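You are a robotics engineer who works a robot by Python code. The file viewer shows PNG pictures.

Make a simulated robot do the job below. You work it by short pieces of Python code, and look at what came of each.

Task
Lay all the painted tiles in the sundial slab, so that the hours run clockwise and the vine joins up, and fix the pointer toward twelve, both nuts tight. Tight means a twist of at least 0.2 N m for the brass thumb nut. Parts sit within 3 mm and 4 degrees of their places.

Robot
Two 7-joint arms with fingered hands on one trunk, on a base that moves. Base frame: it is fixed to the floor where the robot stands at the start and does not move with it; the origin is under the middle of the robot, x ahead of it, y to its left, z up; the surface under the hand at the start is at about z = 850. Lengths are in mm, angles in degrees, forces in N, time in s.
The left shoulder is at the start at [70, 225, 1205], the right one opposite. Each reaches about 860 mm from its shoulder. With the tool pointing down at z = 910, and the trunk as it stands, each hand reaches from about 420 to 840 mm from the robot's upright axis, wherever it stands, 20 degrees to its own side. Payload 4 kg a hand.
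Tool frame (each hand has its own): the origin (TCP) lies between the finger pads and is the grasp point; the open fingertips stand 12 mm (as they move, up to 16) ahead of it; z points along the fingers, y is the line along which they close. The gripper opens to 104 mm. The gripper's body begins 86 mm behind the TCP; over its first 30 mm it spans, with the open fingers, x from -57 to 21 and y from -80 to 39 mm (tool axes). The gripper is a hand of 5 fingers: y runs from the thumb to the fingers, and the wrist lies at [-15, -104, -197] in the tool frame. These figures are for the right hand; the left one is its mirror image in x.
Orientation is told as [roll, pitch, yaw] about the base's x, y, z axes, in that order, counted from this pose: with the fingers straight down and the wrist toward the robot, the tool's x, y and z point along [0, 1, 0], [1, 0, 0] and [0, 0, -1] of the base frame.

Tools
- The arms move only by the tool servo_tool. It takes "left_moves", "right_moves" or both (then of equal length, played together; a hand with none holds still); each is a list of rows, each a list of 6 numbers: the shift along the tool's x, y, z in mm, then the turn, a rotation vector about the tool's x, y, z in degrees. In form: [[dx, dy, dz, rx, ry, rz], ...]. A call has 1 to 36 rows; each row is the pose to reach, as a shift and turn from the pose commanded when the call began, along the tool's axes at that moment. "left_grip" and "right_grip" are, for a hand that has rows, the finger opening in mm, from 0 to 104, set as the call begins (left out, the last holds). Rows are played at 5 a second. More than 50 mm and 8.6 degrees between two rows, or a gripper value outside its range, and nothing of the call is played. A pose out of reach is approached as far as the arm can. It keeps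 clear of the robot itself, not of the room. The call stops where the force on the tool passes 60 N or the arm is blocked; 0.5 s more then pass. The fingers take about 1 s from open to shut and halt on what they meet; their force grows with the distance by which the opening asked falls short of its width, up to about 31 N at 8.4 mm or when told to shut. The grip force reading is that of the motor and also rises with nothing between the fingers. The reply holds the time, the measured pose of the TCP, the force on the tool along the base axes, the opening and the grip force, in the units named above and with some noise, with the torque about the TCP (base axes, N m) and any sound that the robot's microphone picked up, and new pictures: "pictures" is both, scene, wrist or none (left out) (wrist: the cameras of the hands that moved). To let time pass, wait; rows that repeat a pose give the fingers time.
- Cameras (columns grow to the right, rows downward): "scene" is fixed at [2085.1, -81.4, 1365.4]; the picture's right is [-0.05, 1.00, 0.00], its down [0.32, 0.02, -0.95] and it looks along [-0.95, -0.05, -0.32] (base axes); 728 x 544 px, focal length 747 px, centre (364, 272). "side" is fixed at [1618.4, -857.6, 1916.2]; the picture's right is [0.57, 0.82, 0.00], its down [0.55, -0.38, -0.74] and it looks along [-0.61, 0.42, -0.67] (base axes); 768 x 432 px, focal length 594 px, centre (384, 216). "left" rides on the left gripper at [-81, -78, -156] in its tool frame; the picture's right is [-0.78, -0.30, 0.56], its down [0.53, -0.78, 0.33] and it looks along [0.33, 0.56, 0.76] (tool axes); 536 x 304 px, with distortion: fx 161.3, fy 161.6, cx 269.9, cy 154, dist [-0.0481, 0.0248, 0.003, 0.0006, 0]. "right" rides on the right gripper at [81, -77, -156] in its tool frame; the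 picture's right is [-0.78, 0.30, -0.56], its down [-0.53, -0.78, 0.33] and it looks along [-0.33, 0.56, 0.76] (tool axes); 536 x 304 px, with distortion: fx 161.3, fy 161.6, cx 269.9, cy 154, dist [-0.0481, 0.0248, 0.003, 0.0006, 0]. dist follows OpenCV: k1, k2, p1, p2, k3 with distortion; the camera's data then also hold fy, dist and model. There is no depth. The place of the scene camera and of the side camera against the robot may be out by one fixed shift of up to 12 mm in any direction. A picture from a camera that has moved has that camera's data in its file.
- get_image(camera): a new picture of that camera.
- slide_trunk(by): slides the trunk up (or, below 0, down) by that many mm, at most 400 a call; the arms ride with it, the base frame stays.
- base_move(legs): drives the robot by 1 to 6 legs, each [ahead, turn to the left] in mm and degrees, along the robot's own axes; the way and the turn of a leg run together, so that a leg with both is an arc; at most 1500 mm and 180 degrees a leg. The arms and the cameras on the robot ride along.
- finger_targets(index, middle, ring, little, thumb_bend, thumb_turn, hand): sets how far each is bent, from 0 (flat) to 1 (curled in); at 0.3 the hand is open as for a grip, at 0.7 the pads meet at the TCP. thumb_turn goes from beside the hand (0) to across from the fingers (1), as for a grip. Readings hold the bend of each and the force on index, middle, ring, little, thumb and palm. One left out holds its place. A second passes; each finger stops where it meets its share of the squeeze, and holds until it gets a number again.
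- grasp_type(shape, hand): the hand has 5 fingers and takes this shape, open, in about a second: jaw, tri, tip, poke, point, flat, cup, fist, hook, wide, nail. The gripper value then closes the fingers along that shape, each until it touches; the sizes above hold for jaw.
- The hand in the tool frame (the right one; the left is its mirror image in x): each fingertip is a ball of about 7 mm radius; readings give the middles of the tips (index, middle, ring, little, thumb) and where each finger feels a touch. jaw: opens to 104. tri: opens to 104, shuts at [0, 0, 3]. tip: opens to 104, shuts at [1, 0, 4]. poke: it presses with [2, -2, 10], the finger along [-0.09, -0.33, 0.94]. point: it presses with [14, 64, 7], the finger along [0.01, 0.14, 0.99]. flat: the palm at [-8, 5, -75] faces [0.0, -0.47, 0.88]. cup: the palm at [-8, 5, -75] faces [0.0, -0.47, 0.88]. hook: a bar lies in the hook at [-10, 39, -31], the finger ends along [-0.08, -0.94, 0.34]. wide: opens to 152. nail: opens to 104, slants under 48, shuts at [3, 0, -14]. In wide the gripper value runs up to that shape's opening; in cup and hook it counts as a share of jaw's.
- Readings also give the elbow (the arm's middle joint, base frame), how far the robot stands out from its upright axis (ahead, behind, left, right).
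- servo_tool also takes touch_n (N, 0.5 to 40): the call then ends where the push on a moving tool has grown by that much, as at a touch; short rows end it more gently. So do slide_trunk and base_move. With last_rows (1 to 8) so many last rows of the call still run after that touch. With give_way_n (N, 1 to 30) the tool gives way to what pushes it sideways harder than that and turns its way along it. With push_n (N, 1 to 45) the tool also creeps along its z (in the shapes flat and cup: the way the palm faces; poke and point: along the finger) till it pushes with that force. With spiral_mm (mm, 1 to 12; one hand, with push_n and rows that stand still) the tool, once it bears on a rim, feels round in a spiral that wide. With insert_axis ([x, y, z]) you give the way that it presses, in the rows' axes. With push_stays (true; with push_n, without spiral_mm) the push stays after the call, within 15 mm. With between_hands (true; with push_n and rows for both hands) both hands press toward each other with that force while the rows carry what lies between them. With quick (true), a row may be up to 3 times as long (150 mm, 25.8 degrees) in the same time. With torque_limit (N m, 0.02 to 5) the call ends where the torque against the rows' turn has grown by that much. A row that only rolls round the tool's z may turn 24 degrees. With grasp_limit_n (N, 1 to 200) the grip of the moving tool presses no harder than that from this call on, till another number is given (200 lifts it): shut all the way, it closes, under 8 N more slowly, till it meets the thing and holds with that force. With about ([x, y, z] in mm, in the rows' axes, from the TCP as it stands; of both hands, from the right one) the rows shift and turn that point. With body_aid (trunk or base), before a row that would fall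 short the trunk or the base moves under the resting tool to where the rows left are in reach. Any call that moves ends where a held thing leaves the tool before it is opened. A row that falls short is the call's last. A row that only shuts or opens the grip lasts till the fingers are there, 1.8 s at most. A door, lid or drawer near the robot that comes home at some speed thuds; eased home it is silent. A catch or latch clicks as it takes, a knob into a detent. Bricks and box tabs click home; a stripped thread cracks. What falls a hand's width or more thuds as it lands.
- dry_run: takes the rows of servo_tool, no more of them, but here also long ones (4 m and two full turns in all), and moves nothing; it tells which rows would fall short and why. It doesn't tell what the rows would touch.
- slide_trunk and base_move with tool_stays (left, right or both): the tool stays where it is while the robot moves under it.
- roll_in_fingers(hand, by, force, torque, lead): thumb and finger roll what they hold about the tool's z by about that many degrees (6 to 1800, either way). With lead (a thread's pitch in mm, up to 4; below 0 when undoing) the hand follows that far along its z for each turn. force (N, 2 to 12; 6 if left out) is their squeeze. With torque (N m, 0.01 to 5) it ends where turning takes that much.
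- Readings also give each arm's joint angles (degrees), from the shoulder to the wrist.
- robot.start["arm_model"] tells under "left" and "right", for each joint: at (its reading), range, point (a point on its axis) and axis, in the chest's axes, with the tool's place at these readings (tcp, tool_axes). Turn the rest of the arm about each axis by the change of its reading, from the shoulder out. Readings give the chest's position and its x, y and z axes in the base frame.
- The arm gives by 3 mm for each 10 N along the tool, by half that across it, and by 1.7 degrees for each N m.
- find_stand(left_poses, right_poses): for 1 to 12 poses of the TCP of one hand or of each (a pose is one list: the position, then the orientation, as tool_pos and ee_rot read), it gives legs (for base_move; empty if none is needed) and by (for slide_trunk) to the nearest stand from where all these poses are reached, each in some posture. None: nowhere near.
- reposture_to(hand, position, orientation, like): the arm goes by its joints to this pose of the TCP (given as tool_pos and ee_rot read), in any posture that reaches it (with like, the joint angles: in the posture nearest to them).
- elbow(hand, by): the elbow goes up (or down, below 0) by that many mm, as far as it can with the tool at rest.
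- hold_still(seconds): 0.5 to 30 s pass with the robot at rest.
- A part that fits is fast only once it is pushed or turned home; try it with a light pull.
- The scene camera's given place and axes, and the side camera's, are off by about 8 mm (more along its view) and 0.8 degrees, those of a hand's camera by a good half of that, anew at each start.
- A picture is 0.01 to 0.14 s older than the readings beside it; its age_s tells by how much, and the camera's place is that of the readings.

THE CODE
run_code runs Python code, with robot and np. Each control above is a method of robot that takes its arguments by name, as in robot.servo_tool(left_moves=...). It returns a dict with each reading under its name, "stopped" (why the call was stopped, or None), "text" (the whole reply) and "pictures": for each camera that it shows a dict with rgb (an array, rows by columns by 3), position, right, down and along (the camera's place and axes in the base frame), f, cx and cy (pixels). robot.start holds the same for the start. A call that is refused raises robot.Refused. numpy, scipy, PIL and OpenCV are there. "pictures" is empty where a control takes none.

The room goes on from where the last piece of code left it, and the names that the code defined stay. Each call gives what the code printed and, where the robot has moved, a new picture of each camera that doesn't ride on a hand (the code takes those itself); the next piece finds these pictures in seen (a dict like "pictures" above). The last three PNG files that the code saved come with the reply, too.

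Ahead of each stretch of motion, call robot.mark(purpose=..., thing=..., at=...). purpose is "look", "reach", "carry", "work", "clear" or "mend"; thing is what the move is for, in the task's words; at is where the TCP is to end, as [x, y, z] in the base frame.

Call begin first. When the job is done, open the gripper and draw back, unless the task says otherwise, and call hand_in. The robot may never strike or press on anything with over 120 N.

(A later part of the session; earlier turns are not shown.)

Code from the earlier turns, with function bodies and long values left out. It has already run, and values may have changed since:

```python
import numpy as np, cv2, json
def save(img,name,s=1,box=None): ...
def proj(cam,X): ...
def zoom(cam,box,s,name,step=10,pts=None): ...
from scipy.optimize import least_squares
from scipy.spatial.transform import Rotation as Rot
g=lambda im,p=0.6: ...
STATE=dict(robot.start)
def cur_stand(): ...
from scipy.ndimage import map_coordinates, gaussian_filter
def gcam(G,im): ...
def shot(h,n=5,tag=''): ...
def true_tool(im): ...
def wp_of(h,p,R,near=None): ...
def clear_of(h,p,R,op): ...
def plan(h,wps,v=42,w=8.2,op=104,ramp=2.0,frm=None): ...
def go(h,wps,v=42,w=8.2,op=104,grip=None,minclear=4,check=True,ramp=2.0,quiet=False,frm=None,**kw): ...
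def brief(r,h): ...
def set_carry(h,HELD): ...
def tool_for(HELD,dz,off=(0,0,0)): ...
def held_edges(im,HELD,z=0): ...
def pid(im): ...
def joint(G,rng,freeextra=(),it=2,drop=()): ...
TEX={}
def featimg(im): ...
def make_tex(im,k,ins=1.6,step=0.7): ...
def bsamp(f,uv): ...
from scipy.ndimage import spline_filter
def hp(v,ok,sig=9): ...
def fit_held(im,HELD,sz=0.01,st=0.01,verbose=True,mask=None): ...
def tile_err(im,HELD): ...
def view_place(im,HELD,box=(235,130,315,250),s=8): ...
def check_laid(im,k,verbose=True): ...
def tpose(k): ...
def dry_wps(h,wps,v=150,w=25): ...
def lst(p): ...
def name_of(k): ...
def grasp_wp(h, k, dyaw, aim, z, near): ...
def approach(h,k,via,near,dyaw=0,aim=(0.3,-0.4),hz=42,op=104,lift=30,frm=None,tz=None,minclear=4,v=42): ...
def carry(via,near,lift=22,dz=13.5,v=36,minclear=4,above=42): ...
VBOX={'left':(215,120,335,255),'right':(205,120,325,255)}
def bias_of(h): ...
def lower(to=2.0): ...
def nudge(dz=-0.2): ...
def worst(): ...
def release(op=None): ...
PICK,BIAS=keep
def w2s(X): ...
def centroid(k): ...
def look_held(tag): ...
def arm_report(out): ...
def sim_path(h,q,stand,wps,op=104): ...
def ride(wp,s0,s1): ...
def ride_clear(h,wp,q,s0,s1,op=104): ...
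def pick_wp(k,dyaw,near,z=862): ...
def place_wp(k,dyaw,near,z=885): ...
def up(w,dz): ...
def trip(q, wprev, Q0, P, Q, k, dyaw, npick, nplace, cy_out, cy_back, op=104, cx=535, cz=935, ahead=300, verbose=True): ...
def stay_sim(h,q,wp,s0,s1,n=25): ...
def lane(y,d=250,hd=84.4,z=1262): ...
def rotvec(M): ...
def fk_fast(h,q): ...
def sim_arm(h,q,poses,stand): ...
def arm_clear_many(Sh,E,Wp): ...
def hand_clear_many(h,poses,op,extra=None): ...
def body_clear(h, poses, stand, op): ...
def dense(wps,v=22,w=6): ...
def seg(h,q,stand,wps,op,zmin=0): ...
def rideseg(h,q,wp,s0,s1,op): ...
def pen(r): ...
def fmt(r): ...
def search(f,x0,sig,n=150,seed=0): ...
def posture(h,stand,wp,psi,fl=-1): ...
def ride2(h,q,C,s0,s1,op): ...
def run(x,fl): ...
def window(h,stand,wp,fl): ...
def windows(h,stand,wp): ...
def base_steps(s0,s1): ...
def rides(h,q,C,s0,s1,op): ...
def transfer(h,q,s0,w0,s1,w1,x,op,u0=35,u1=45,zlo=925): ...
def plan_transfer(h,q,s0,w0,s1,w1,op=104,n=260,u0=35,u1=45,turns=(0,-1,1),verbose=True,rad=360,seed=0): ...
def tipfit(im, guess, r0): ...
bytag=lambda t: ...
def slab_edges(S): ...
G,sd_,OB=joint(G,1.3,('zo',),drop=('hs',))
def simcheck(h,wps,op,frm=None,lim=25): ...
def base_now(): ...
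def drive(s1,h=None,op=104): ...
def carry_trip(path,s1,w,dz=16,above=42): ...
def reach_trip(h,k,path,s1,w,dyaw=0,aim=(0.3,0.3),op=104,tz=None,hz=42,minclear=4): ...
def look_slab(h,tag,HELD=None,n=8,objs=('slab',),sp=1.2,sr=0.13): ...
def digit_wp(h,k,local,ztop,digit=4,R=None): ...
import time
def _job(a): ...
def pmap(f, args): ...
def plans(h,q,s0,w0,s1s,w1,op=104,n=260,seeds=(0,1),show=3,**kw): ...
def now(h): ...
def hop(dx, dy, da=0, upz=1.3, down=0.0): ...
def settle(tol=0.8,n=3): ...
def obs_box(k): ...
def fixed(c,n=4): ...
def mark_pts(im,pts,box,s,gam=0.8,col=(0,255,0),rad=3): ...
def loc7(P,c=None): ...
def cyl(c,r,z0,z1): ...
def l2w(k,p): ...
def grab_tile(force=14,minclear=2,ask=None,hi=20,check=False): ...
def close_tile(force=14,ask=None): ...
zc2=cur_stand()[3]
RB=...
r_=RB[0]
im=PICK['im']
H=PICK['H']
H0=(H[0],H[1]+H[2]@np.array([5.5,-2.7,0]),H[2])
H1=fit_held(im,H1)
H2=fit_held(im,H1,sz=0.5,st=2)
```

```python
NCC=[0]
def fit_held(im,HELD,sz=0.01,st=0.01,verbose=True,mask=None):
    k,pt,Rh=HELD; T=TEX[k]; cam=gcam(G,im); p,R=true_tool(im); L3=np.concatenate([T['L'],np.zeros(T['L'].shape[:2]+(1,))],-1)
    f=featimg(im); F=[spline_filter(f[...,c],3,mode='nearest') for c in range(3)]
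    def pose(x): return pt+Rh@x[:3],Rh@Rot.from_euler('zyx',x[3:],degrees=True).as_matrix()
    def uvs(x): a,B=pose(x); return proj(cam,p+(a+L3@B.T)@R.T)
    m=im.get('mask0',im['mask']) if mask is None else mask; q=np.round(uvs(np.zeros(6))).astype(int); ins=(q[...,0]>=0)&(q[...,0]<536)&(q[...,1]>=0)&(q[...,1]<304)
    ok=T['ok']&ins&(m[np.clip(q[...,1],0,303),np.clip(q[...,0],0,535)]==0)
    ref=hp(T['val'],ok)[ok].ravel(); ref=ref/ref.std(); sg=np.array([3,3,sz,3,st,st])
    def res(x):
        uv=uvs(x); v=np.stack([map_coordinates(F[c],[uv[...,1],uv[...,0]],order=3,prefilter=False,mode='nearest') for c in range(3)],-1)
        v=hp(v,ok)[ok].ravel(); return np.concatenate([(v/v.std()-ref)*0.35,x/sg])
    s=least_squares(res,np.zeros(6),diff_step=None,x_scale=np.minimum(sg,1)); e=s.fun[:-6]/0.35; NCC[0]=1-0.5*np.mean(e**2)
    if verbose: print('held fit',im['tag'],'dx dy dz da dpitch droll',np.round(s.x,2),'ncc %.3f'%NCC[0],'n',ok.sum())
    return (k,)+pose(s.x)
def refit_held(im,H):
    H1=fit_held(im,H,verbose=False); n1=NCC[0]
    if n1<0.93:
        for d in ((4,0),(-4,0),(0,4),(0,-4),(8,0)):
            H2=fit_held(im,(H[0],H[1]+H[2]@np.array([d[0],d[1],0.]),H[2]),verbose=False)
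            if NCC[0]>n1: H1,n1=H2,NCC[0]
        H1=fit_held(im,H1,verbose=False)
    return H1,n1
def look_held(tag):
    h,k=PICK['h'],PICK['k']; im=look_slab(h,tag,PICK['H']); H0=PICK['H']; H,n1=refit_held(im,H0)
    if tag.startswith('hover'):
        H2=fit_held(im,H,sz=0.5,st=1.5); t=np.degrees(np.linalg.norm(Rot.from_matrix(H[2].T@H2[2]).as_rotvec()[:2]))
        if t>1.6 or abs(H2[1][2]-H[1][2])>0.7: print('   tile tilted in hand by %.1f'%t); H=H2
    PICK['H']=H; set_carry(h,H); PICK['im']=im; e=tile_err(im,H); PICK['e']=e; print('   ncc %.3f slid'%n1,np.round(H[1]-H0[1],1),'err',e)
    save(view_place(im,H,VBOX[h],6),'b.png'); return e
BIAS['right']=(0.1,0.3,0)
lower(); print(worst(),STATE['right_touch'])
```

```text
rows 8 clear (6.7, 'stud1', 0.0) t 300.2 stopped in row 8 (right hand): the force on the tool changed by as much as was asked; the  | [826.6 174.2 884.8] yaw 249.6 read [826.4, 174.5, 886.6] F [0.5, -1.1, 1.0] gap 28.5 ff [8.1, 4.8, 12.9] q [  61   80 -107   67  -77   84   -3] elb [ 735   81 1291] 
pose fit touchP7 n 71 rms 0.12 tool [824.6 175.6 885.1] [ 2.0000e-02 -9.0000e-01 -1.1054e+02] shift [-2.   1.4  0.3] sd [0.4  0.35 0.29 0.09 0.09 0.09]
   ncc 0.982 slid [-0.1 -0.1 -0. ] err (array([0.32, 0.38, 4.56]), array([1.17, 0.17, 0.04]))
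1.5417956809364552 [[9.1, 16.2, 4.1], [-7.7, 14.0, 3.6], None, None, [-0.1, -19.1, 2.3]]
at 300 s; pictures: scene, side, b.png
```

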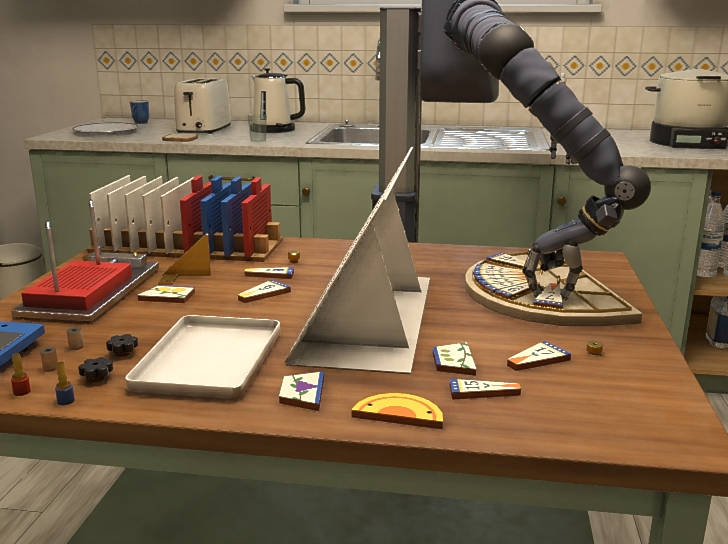

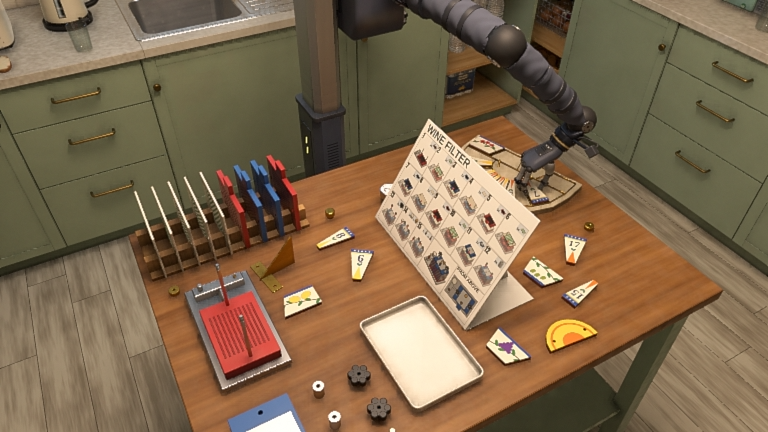

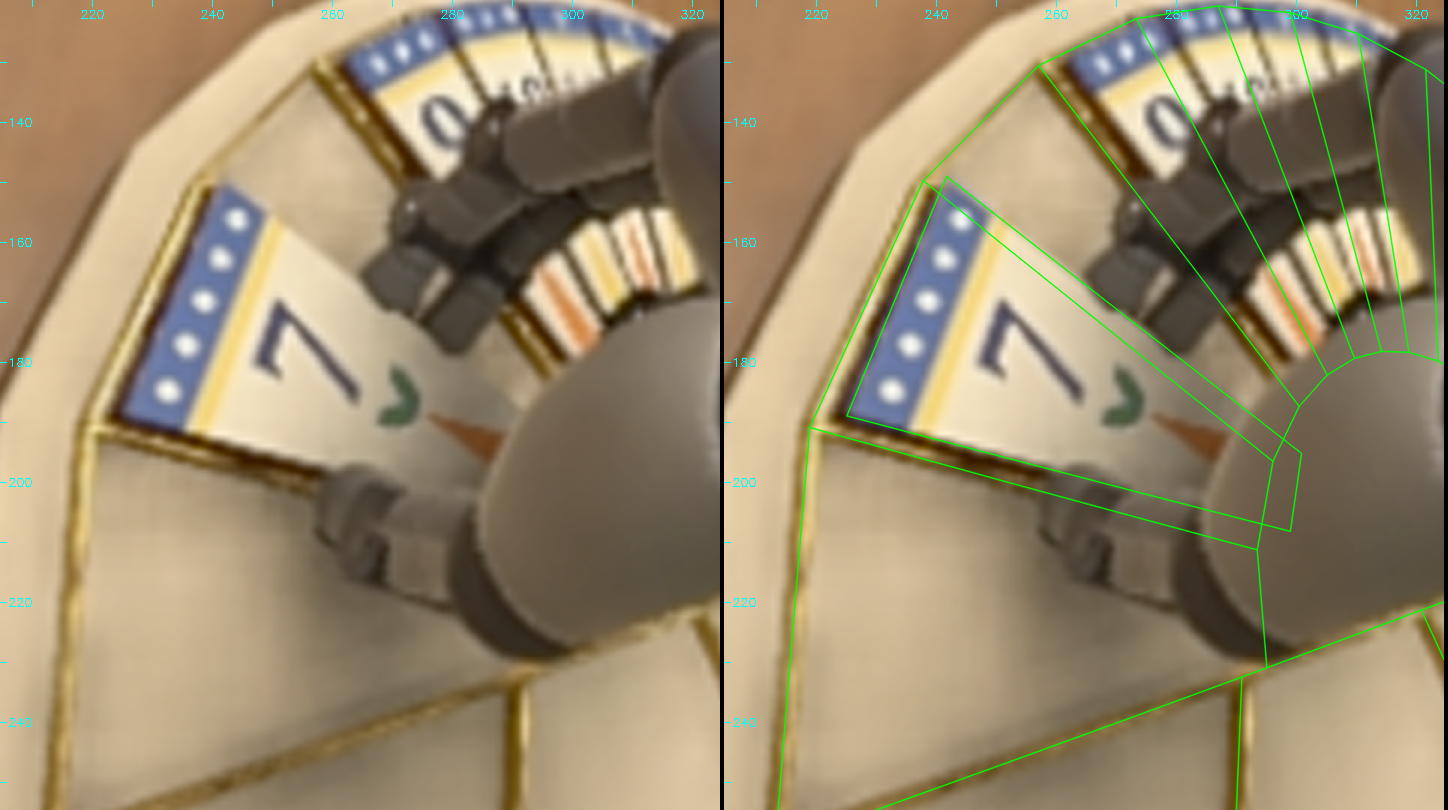

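```python
ok=settle(tol=0.8,n=2)
if ok: im=release(op=50)
```

```text
worst edge 1.54
t 301.1  | [826.7 173.5 884.8] yaw 248.3 read [825.9, 174.8, 886.5] F [2.0, -0.7, 1.6] gap 28.5 ff [7.6, 5.3, 13.1] q [  60   80 -107   66  -76   84   -3] elb [ 736   83 1290] 
pose fit hopP7 n 74 rms 0.10 tool [824.  175.8 884.9] [ 1.0000e-02 -8.5000e-01 -1.1185e+02] shift [-2.7  2.3  0.2] sd [0.4  0.36 0.28 0.09 0.09 0.09]
   ncc 0.976 slid [ 0.4 -0.1  0. ] err (array([0.22, 0.48, 4.38]), array([0.12, 0.17, 0.09]))
   worst edge 0.71
t 302.8  | [826.4 173.4 884.7] yaw 248.3 read [825.4, 175.1, 886.7] F [-0.4, 0.7, 0.0] gap 49.6 ff [0.1, 0.0, 0.0] q [  60   80 -107   66  -76   84   -3] elb [ 736   83 1290] 
pose fit rel7 n 74 rms 0.09 tool [823.8 175.7 884.9] [ 3.0000e-02 -8.5000e-01 -1.1188e+02] shift [-2.7  2.3  0.2] sd [0.39 0.36 0.28 0.09 0.09 0.09]
held fit rel7 dx dy dz da dpitch droll [-0.07 -0.48  1.47 -0.25  0.34  0.06] ncc 0.986 n 4197
laid 7 (array([-0.07, -0.48,  1.47]), array([-0.25,  0.34,  0.06]))
at 303 s; pictures: scene, side, b.png, c.png
```

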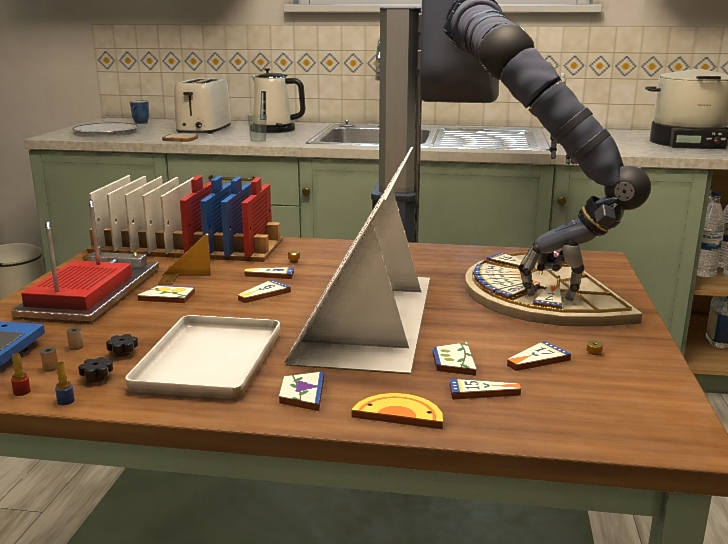

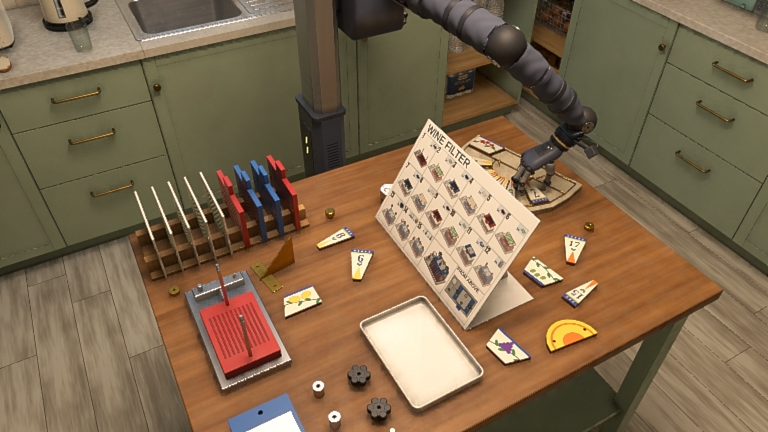

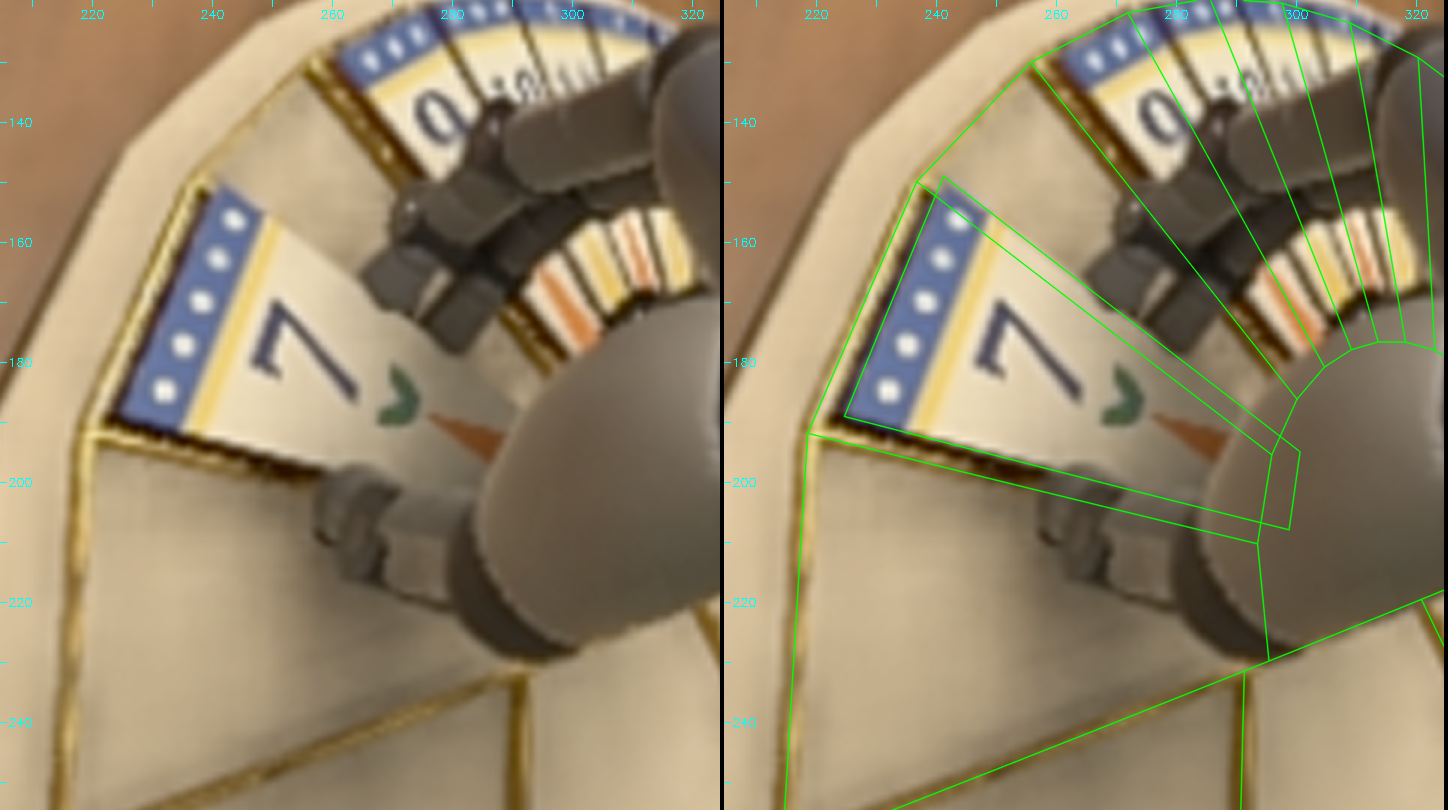

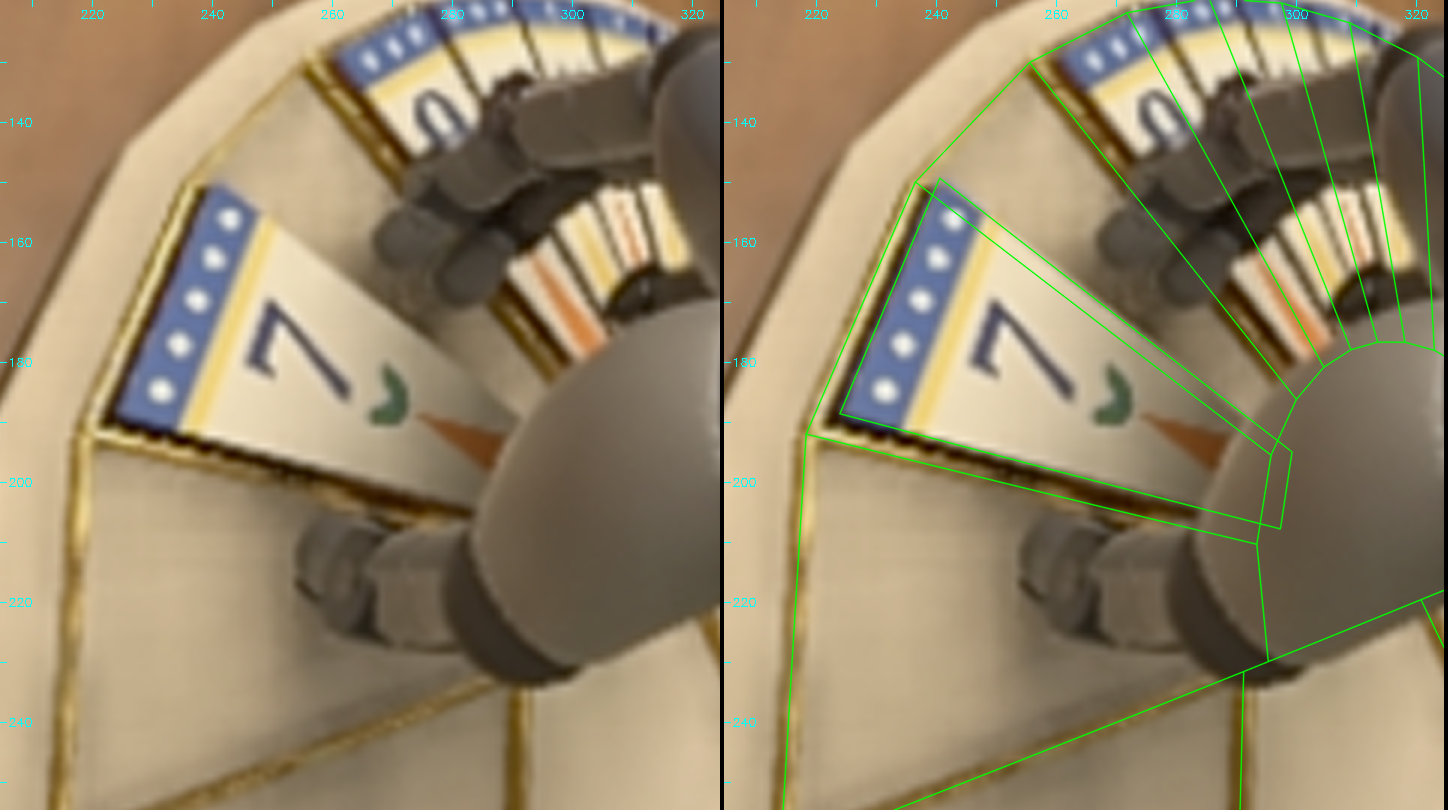

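```python
t0=time.time()
zc2=cur_stand()[3]; print(zc2)
S=[lane(-260,hd=30,z=zc2),lane(-330,hd=45,z=zc2),lane(-330,hd=60,z=zc2),lane(-380,hd=70,z=zc2),lane(-280,hd=45,z=zc2),lane(-400,hd=84.4,z=zc2)]
RA=plans(*now('right'),S,pick_wp('lemon',180,0),op=70,n=250,seeds=(0,),u0=28,show=4)
print(time.time()-t0)
```

```text
1332.1
[147, -280, 45, 1332] cost 43 yaw 248->-5 [675, 177, 952, 226, 409, 288, 1001, 169, 673, -333, 992, 107]
    m19(J4) arm 120 card hand 29 stud1 body 128 err 1 dq 11 n 14 q [71, 80, -100, 133, -87, 40, 136]
    m90(J0) arm 59 card hand 62 card body 99 err 0 dq 0 n 10 q [71, 80, -100, 133, -87, 40, 136]
    m20(J4) arm 67 rack hand 27 ptr body 144 err 1 dq 13 n 19 q [-7, 95, -60, 97, -4, -31, 141]
[142, -330, 60, 1332] cost 44 yaw 248->-5 [667, 197, 962, 206, 406, 254, 994, 172, 657, -308, 1007, 122]
    m15(J4) arm 119 card hand 35 stud1 body 123 err 1 dq 9 n 14 q [67, 83, -101, 137, -90, 38, 134]
    m90(J0) arm 65 card hand 93 card body 99 err 0 dq 0 n 9 q [67, 83, -101, 137, -90, 38, 134]
    m16(J4) arm 68 rack hand 30 ptr body 128 err 1 dq 6 n 22 q [51, 102, -127, 99, -13, -33, 156]
[137, -380, 70, 1332] cost 44 yaw 248->-5 [567, 202, 978, 237, 451, 259, 966, 211, 718, -324, 1018, 107]
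    m22(J6) arm 123 card hand 37 stud1 body 155 err 1 dq 6 n 13 q [68, 74, -100, 121, -70, 63, 87]
    m90(J0) arm 56 card hand 62 card body 99 err 0 dq 0 n 8 q [68, 74, -100, 121, -70, 63, 87]
    m14(J3) arm 66 card hand 45 ptr body 162 err 1 dq 6 n 23 q [66, 110, -143, 100, -12, -34, 156]
[149, -260, 30, 1332] cost 83 yaw 248->355 [650, 202, 963, 276, 381, 251, 992, 287, 706, -376, 1019, 294]
    m14(J6) arm 123 card hand 33 stud1 body 92 err 1 dq 7 n 14 q [70, 41, -97, 123, -80, 100, 62]
    m90(J0) arm 56 card hand 57 rack body 99 err 0 dq 0 n 11 q [70, 41, -97, 123, -80, 100, 62]
    m1(J5) arm 60 rack hand 32 rack body 99 err 1 dq 16 n 16 q [59, 81, -108, 92, -163, 33, -76]
152.49866318702698
at 303 s; pictures: none, as the robot has not moved
```

```python
t0=time.time()
S=[lane(-400,hd=60,z=zc2),lane(-420,hd=84.4,z=zc2),lane(-380,hd=72,z=zc2),lane(-450,hd=72,z=zc2)]
RA=plans(*now('right'),S,pick_wp('lemon',0,0),op=70,n=250,seeds=(0,),u0=28,show=4,turns=(0,))
for r_ in RA[:1]:
    print('--- from',r_['s'])
    r_['next']=plans('right',r_['q'],r_['s'],r_['w'],[lane(0,hd=84.4,z=zc2),lane(-60,hd=84.4,z=zc2),lane(40,hd=70,z=zc2),lane(-120,hd=84.4,z=zc2)],place_wp('lemon',0,0),op=60,n=220,seeds=(0,),show=4,turns=(0,))
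print(time.time()-t0)
```

```text
[135, -400, 60, 1332] cost 36 yaw 248->175 [666, 196, 967, 252, 476, 260, 967, 231, 663, -321, 1019, 188]
    m21(J6) arm 123 card hand 38 stud1 body 171 err 1 dq 6 n 12 q [69, 70, -99, 117, -71, 76, 72]
    m90(J0) arm 57 card hand 55 card body 99 err 0 dq 0 n 10 q [69, 70, -99, 117, -71, 76, 72]
    m25(J6) arm 96 rod1 hand 26 ptr body 179 err 1 dq 5 n 14 q [51, 76, -112, 43, -35, 83, 10]
[130, -450, 72, 1332] cost 37 yaw 248->175 [673, 189, 960, 228, 470, 249, 985, 203, 662, -291, 1012, 225]
    m24(J6) arm 122 card hand 33 stud1 body 151 err 1 dq 6 n 12 q [70, 82, -100, 124, -68, 61, 89]
    m90(J0) arm 59 card hand 80 rackfoot body 99 err 0 dq 0 n 9 q [70, 82, -100, 124, -68, 61, 89]
    m15(J6) arm 104 card hand 27 ptr body 161 err 1 dq 8 n 16 q [51, 81, -133, 44, -11, 79, 2]
[137, -380, 72, 1332] cost 44 yaw 248->175 [604, 198, 950, 226, 481, 204, 984, 208, 662, -269, 970, 148]
    m23(J4) arm 120 card hand 27 stud1 body 141 err 1 dq 6 n 11 q [68, 88, -102, 129, -71, 63, 83]
    m90(J0) arm 58 card hand 70 card body 99 err 0 dq 0 n 8 q [68, 88, -102, 129, -71, 63, 83]
    m11(J3) arm 110 card hand 33 ptr body 154 err 1 dq 13 n 16 q [44, 79, -146, 40, 6, 81, -11]
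[133, -420, 84, 1332] cost 49 yaw 248->175 [613, 233, 956, 232, 429, 228, 948, 233, 669, -260, 1029, 177]
    m23(J6) arm 126 card hand 33 stud1 body 142 err 1 dq 5 n 13 q [67, 66, -102, 123, -77, 70, 80]
    m90(J0) arm 56 card hand 110 rackfoot body 99 err 0 dq 0 n 7 q [67, 66, -102, 123, -77, 70, 80]
    m11(J3) arm 56 card hand 32 ptr body 144 err 1 dq 14 n 20 q [132, 124, -146, 33, -81, 99, 7]
--- from (np.float64(135.0492358953361), np.float64(-400.0), 60, 1332.1)
[162, -120, 84, 1332] cost 35 yaw 175->103 [725, -385, 1004, 187, 513, -245, 990, 164, 619, 226, 964, 158]
    m22(J6) arm 105 rod1 hand 30 ptr body 175 err 1 dq 6 n 14 q [73, 79, -100, 121, -67, 54, 102]
    m90(J0) arm 62 card hand 61 card body 99 err 0 dq 0 n 8 q [73, 79, -100, 121, -67, 54, 102]
    m33(J4) arm 71 card hand 42 stud1 body 189 err 1 dq 6 n 13 q [56, 75, -101, 53, -14, 35, 91]
[174, 0, 84, 1332] cost 36 yaw 175->103 [725, -390, 995, 187, 513, -273, 990, 174, 625, 280, 964, 161]
    m23(J6) arm 105 rod1 hand 30 ptr body 162 err 1 dq 5 n 14 q [73, 80, -101, 121, -66, 60, 92]
    m90(J0) arm 61 card hand 60 card body 99 err 0 dq 0 n 10 q [73, 80, -101, 121, -66, 60, 92]
    m28(J3) arm 94 card hand 41 stud1 body 175 err 1 dq 10 n 12 q [73, 91, -129, 71, 4, 31, 71]
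[168, -60, 84, 1332] cost 37 yaw 175->103 [719, -385, 990, 187, 512, -236, 990, 164, 642, 253, 1007, 158]
    m24(J6) arm 104 rod1 hand 27 ptr body 179 err 1 dq 6 n 14 q [73, 77, -100, 120, -67, 53, 103]
    m90(J0) arm 57 card hand 56 card body 99 err 0 dq 0 n 9 q [73, 77, -100, 120, -67, 53, 103]
    m33(J4) arm 84 card hand 58 stud1 body 186 err 1 dq 9 n 14 q [63, 84, -115, 64, -2, 31, 80]
[178, 40, 70, 1332] cost 37 yaw 175->103 [725, -385, 1004, 187, 520, -245, 986, 165, 638, 270, 965, 143]
    m22(J6) arm 104 rod1 hand 29 ptr body 182 err 1 dq 6 n 14 q [72, 78, -100, 119, -66, 55, 99]
    m90(J0) arm 57 card hand 55 card body 99 err 0 dq 0 n 12 q [72, 78, -100, 119, -66, 55, 99]
    m34(J4) arm 78 card hand 42 stud1 body 196 err 1 dq 6 n 11 q [59, 80, -103, 73, -24, 30, 90]
101.63584232330322
at 303 s; pictures: none, as the robot has not moved
```

```python
PICK['op']=52; r_=RA[0]
im=reach_trip('right','lemon',r_['path'],r_['s'],r_['w'],dyaw=0,aim=(0,0),op=72,tz=10.5,hz=42)
print(STATE['right_fingertips'])
```

```text
rows 12 clear (26.6, 'stud1', 0.0) t 305.7  | [476.  261.8 964.6] yaw 230.7 read [475.8, 261.0, 965.1] F [-0.5, 0.3, -0.3] gap 49.7 ff [0.0, 0.1, 0.0] q [ 67  70 -97 117 -72  77  73] elb [ 720  140 1281] 
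legs [[-404.8, 0], [0, -24.2]] -> [140.6, -392.6, 60.1]  edge dist 245
   sim m25(J6) arm 109 rod1 hand 68 rackfoot body 180 err 1 dq 4 n 13 q [55, 84, -107, 52, -43, 85, 15]
rows 13 clear (29.3, 'ptr', 0.7) t 312.8  | [ 794.5 -527.   904.5] yaw 175.7 read [793.9, -526.0, 906.7] F [0.3, -0.9, -0.2] gap 71.4 ff [0.1, 0.0, 0.1] q [  50   84 -100   54  -44   85   16] elb [ 668 -572 1299] 
table lemon [(np.float64(796.46), np.float64(0.02), np.float64(0.12)), (np.float64(-527.17), np.float64(0.96), np.float64(0.19)), (np.float64(175.4), np.float64(0.02), np.float64(0.25))] n 30 rms 0.19
[[8.5, 43.4, 3.3], [-9.0, 42.9, 4.1], [-24.9, -7.1, -55.6], [-36.8, -8.1, -61.9], [-0.3, -44.1, 2.8]]
at 313 s; pictures: scene, side, a.png
```

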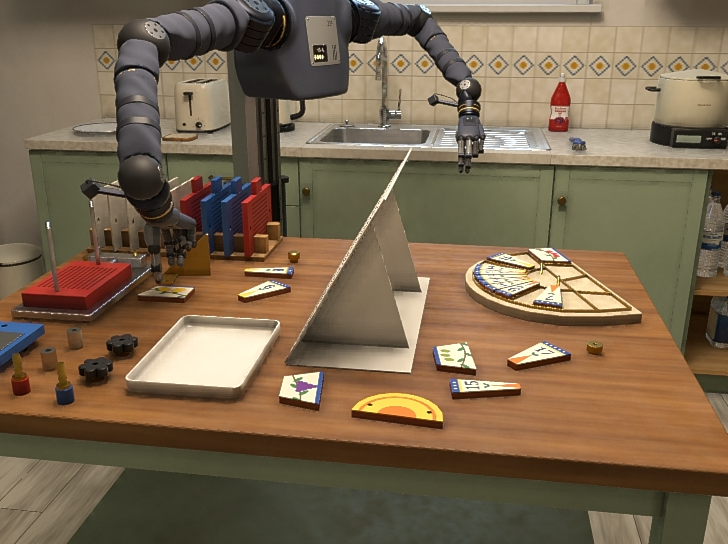

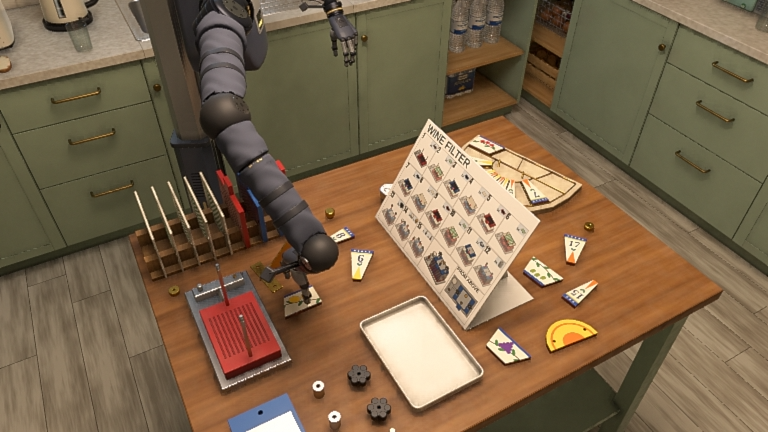

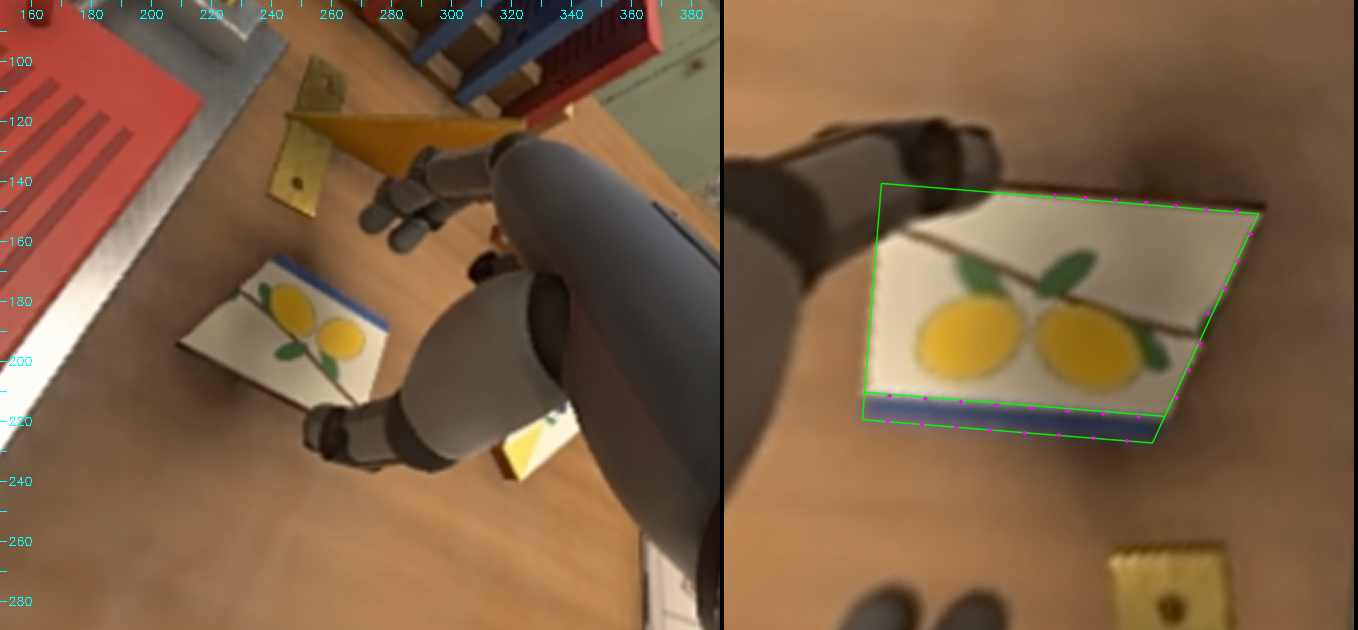

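```python
H=grab_tile()
save(zoom(g(PICK['imc']['rgb'],0.8),(190,90,360,260),5,None),'b.png')
zc2=cur_stand()[3]
RB=plans(*now('right'),[lane(-120,hd=84.4,z=zc2),lane(-80,hd=84.4,z=zc2)],place_wp('lemon',0,0),op=60,n=300,seeds=(0,1),show=4,turns=(0,),u0=45)
```

```text
rows 11 clear (47.4, 'rod2', 0.43) t 315.7 stopped in row 11 (right hand): the force on the tool changed by as much as was asked; the | [ 797.  -525.9  859.2] yaw 175.2 read [796.9, -525.8, 862.8] F [0.3, -0.2, 0.5] gap 71.2 ff [0.0, 0.0, 0.4] q [  48   76 -109   43  -35   83   10] elb [ 675 -542 1265] 
t 317.0  | [ 796.8 -526.2  859.5] yaw 175.2 read [796.8, -526.0, 863.1] F [0.7, 0.4, 2.1] gap 49.9 ff [6.9, 6.3, 15.2] q [  48   76 -109   43  -35   83   10] elb [ 672 -544 1264] 
[[7.9, 28.2, 3.5], [-9.7, 28.0, 3.6], None, None, [-0.2, -30.6, 4.1]]
z by pose -1.99 held fit closedlemon dx dy dz da dpitch droll [-0.28 -1.02  0.    0.31 -0.    0.  ] ncc 0.966 n 5087
held fit closedlemon dx dy dz da dpitch droll [-0.08  0.07  0.16 -0.   -0.    0.  ] ncc 0.966 n 4976
in tool [ 0.09 -0.08 -0.41]
[166, -80, 84, 1334] cost 31 yaw 175->103 [742, -311, 1051, 118, 660, -271, 1110, 123, 619, 266, 1067, 155]
    m29(J6) arm 105 rod1 hand 51 rod2 body 276 err 1 dq 7 n 12 q [71, 102, -79, 116, -58, 58, 120]
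    m90(J0) arm 145 card hand 29 card body 99 err 0 dq 0 n 9 q [71, 102, -79, 116, -58, 58, 120]
    m40(J4) arm 80 card hand 61 stud1 body 294 err 1 dq 7 n 11 q [52, 81, -100, 61, -9, 32, 86]
[162, -120, 84, 1334] cost 36 yaw 175->103 [722, -380, 1000, 177, 500, -228, 990, 163, 601, 226, 963, 149]
    m27(J6) arm 105 rod1 hand 29 ptr body 167 err 1 dq 6 n 15 q [69, 76, -97, 122, -71, 52, 107]
    m90(J0) arm 59 card hand 62 card body 99 err 0 dq 0 n 8 q [69, 76, -97, 122, -71, 52, 107]
    m31(J4) arm 70 card hand 41 stud1 body 180 err 1 dq 5 n 14 q [53, 75, -97, 53, -16, 35, 92]
[162, -120, 84, 1334] cost 38 yaw 175->103 [670, -330, 1044, 187, 497, -245, 982, 171, 639, 273, 979, 155]
    m22(J6) arm 105 rod1 hand 29 ptr body 158 err 1 dq 6 n 16 q [67, 76, -96, 122, -70, 56, 100]
    m90(J0) arm 56 card hand 62 card body 99 err 0 dq 0 n 8 q [67, 76, -96, 122, -70, 56, 100]
    m32(J4) arm 68 card hand 52 stud1 body 173 err 1 dq 5 n 14 q [50, 75, -93, 53, -18, 35, 93]
[166, -80, 84, 1334] cost 38 yaw 175->103 [668, -333, 1043, 177, 498, -202, 977, 164, 646, 281, 955, 132]
    m25(J6) arm 105 rod1 hand 27 ptr body 186 err 1 dq 6 n 16 q [67, 71, -95, 118, -72, 52, 108]
    m90(J0) arm 58 card hand 56 card body 99 err 0 dq 0 n 9 q [67, 71, -95, 118, -72, 52, 108]
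    m35(J4) arm 80 card hand 38 stud1 body 199 err 1 dq 7 n 14 q [52, 81, -100, 61, -9, 32, 86]
at 317 s; pictures: scene, side, b.png
```

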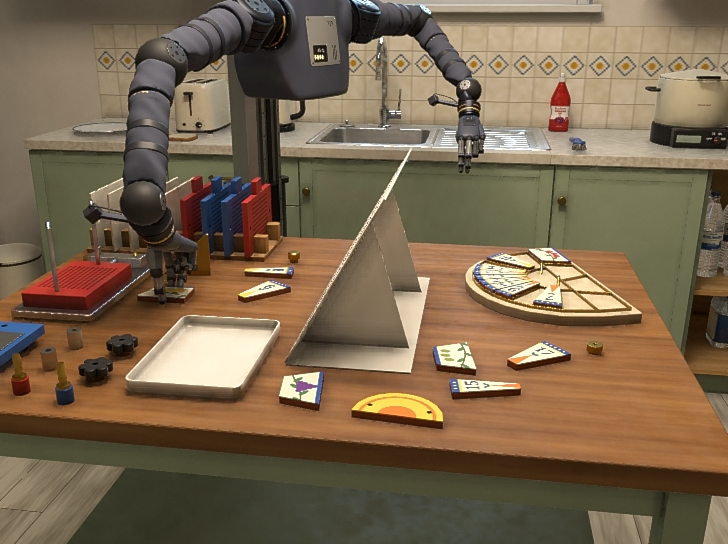

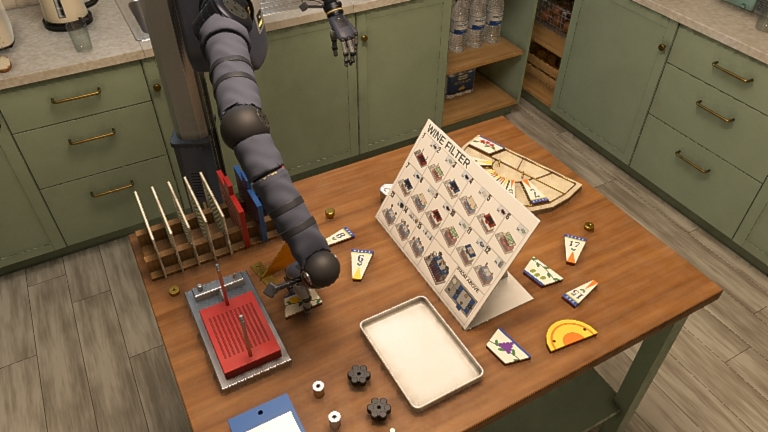

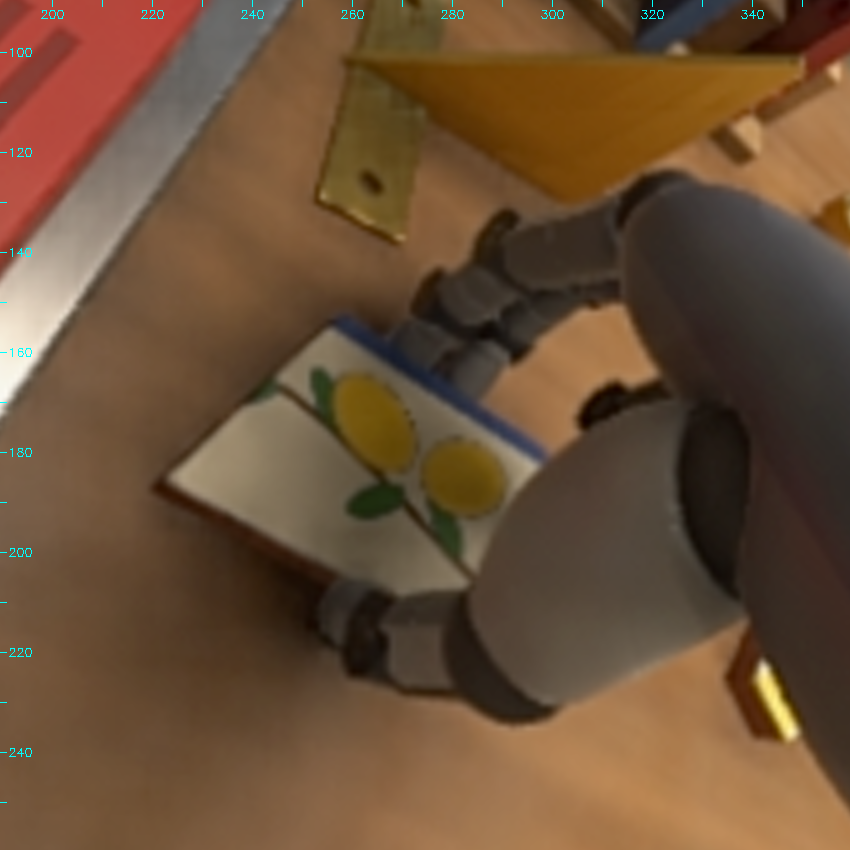

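```python
BIAS['right']=(0.25,-0.1,0); VBOX['right']=(205,120,325,255)
r_=RB[1]; e=carry_trip(r_['path'],r_['s'],r_['w'])
```

```text
rows 17 clear (26.5, 'ptr', 0.33) t 320.9  | [ 501.4 -228.8  992.6] yaw 163.3 read [501.6, -227.6, 993.3] F [-0.9, 0.7, -0.6] gap 49.8 ff [6.7, 6.1, 12.8] q [ 67  77 -94 122 -70  53 106] elb [ 684 -527 1293] 
legs [[0, 25.4], [273.5, 0]] -> [157.5, -119.1, 85.2]  edge dist 255
   sim m32(J4) arm 75 card hand 149 card body 185 err 1 dq 5 n 14 q [53, 77, -96, 53, -18, 36, 94]
rows 15 clear (28.6, 'stud1', 0.88) t 327.8  | [831.4 269.2 896.8] yaw 102.6 read [831.5, 270.7, 897.8] F [-0.2, 0.6, -1.0] gap 49.8 ff [7.2, 5.6, 13.0] q [ 52  77 -94  55 -20  35  95] elb [ 714  -25 1281] 
pose fit hoverPlemon n 110 rms 0.12 tool [830.  271.4 897.3] [-9.0000e-02 -9.8000e-01  1.0256e+02] shift [-1.4  2.3  0.5] sd [0.27 0.27 0.16 0.07 0.08 0.05]
held fit hoverPlemon dx dy dz da dpitch droll [ 0.07 -0.01 -0.14  0.33 -0.13  0.59] ncc 0.960 n 4914
   ncc 0.959 slid [-0.1 -0.3 -0. ] err (array([ 2.07,  1.1 , 17.55]), array([ 0.39, -0.13, -0.19]))
at 328 s; pictures: scene, side, b.png
```

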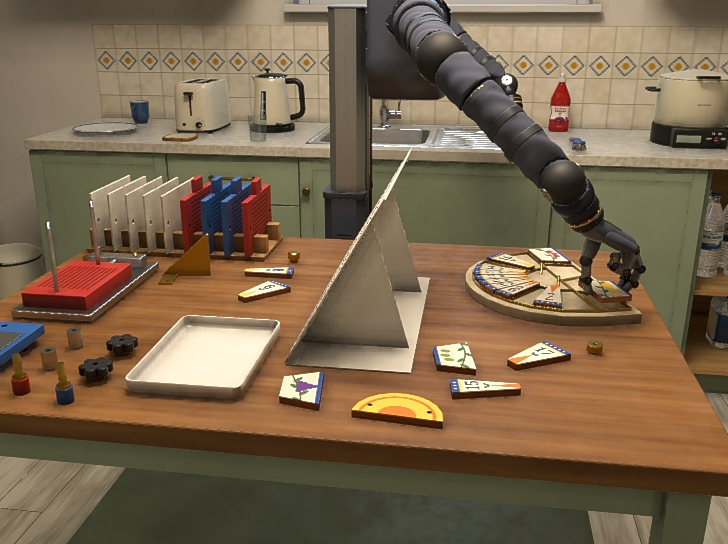

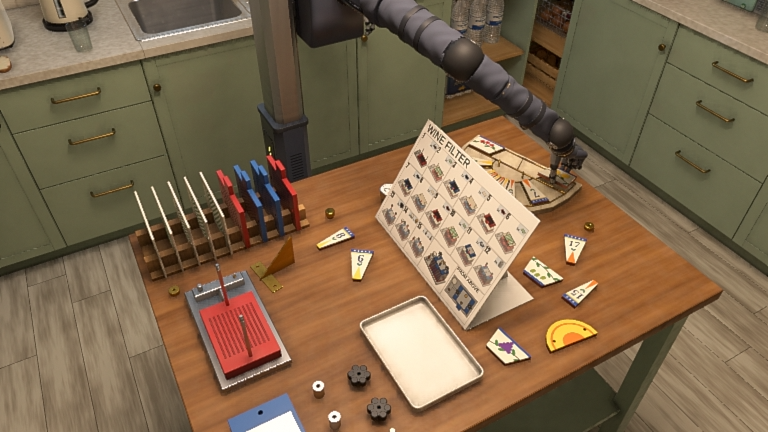

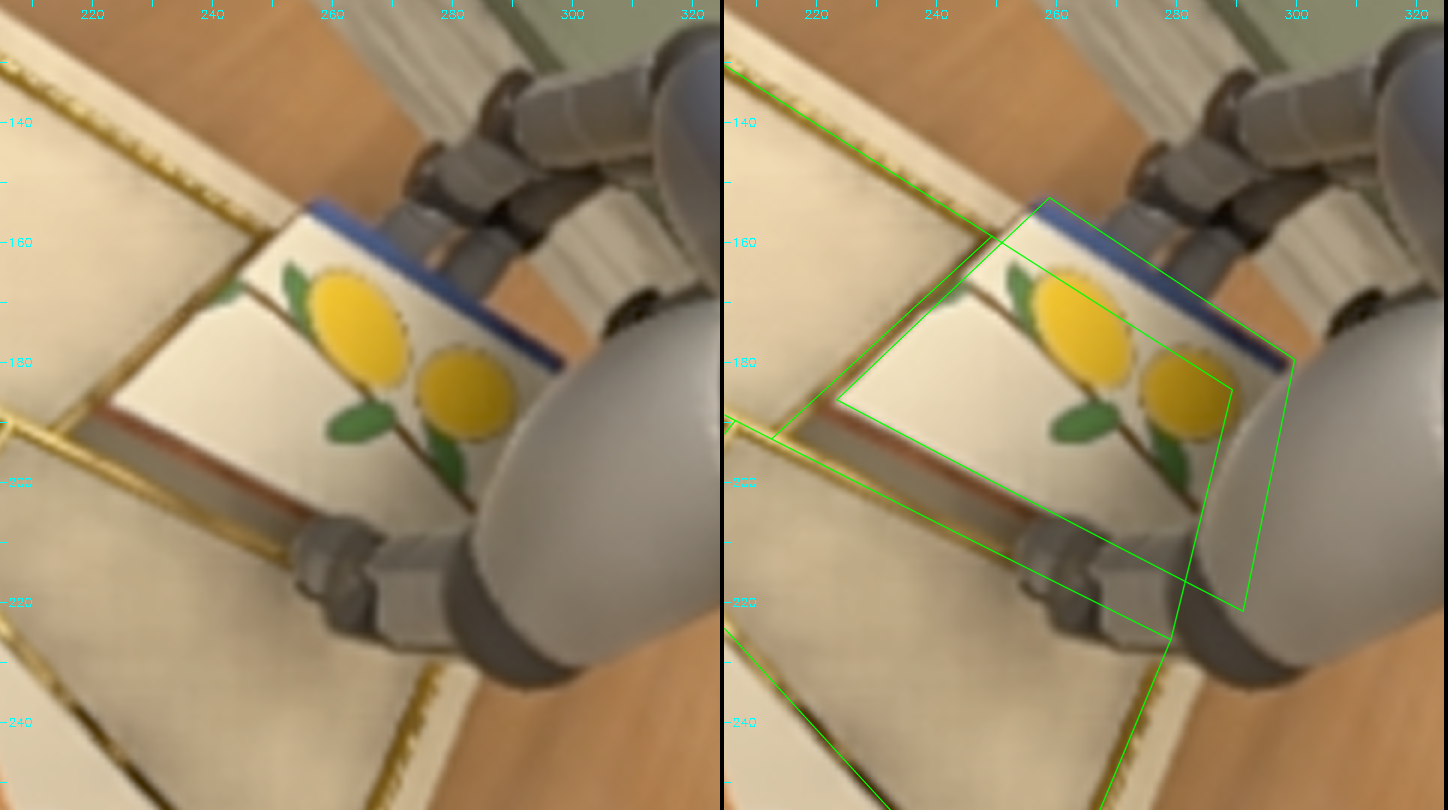

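```python
lower(); ok=settle(tol=0.8,n=2)
if ok: im=release()
```

```text
rows 7 clear (35.0, 'stud1', 0.0) t 329.5 stopped in row 6 (right hand): the force on the tool changed by as much as was asked; the  | [831.1 269.3 886.4] yaw 102.1 read [831.3, 269.4, 886.4] F [0.2, -0.5, -1.3] gap 49.5 ff [6.4, 5.8, 12.4] q [ 50  76 -93  52 -17  36  94] elb [ 711  -21 1272] 
pose fit touchPlemon n 115 rms 0.13 tool [830.9 271.3 887. ] [  0.45  -0.94 102.06] shift [-0.2  2.   0.6] sd [0.24 0.25 0.15 0.07 0.07 0.05]
   ncc 0.961 slid [-0.2 -0.2 -0. ] err (array([1.54, 0.07, 7.16]), array([-1.77, -0.1 ,  0.35]))
   worst edge 2.18
t 330.4  | [832.9 268.4 884.8] yaw 104.0 read [831.9, 268.7, 888.4] F [0.5, 0.2, -0.4] gap 49.5 ff [6.3, 5.6, 12.7] q [ 50  75 -93  51 -17  38  92] elb [ 708  -22 1268] 
pose fit hopPlemon n 109 rms 0.13 tool [830.7 270.3 886.4] [  0.45  -0.92 103.93] shift [-2.2  1.9  1.6] sd [0.24 0.26 0.15 0.07 0.07 0.05]
   ncc 0.963 slid [0.2 0.  0. ] err (array([0.64, 0.68, 6.6 ]), array([ 0.65, -0.06,  0.35]))
   worst edge 1.05
t 331.4  | [833.8 268.4 886.7] yaw 103.3 read [832.5, 268.8, 888.4] F [0.0, 0.8, -0.9] gap 49.5 ff [6.1, 6.0, 12.0] q [ 50  75 -93  51 -17  38  92] elb [ 709  -20 1271] 
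pose fit hopPlemon n 109 rms 0.12 tool [832.5 270.6 888. ] [  0.49  -0.97 103.36] shift [-1.3  2.2  1.3] sd [0.24 0.26 0.15 0.07 0.08 0.05]
   ncc 0.960 slid [-0.1  0.3  0. ] err (array([ 0.89, -1.29,  8.17]), array([ 2.24, -0.12,  0.39]))
   worst edge 2.25
at 331 s; pictures: scene, side, b.png
```

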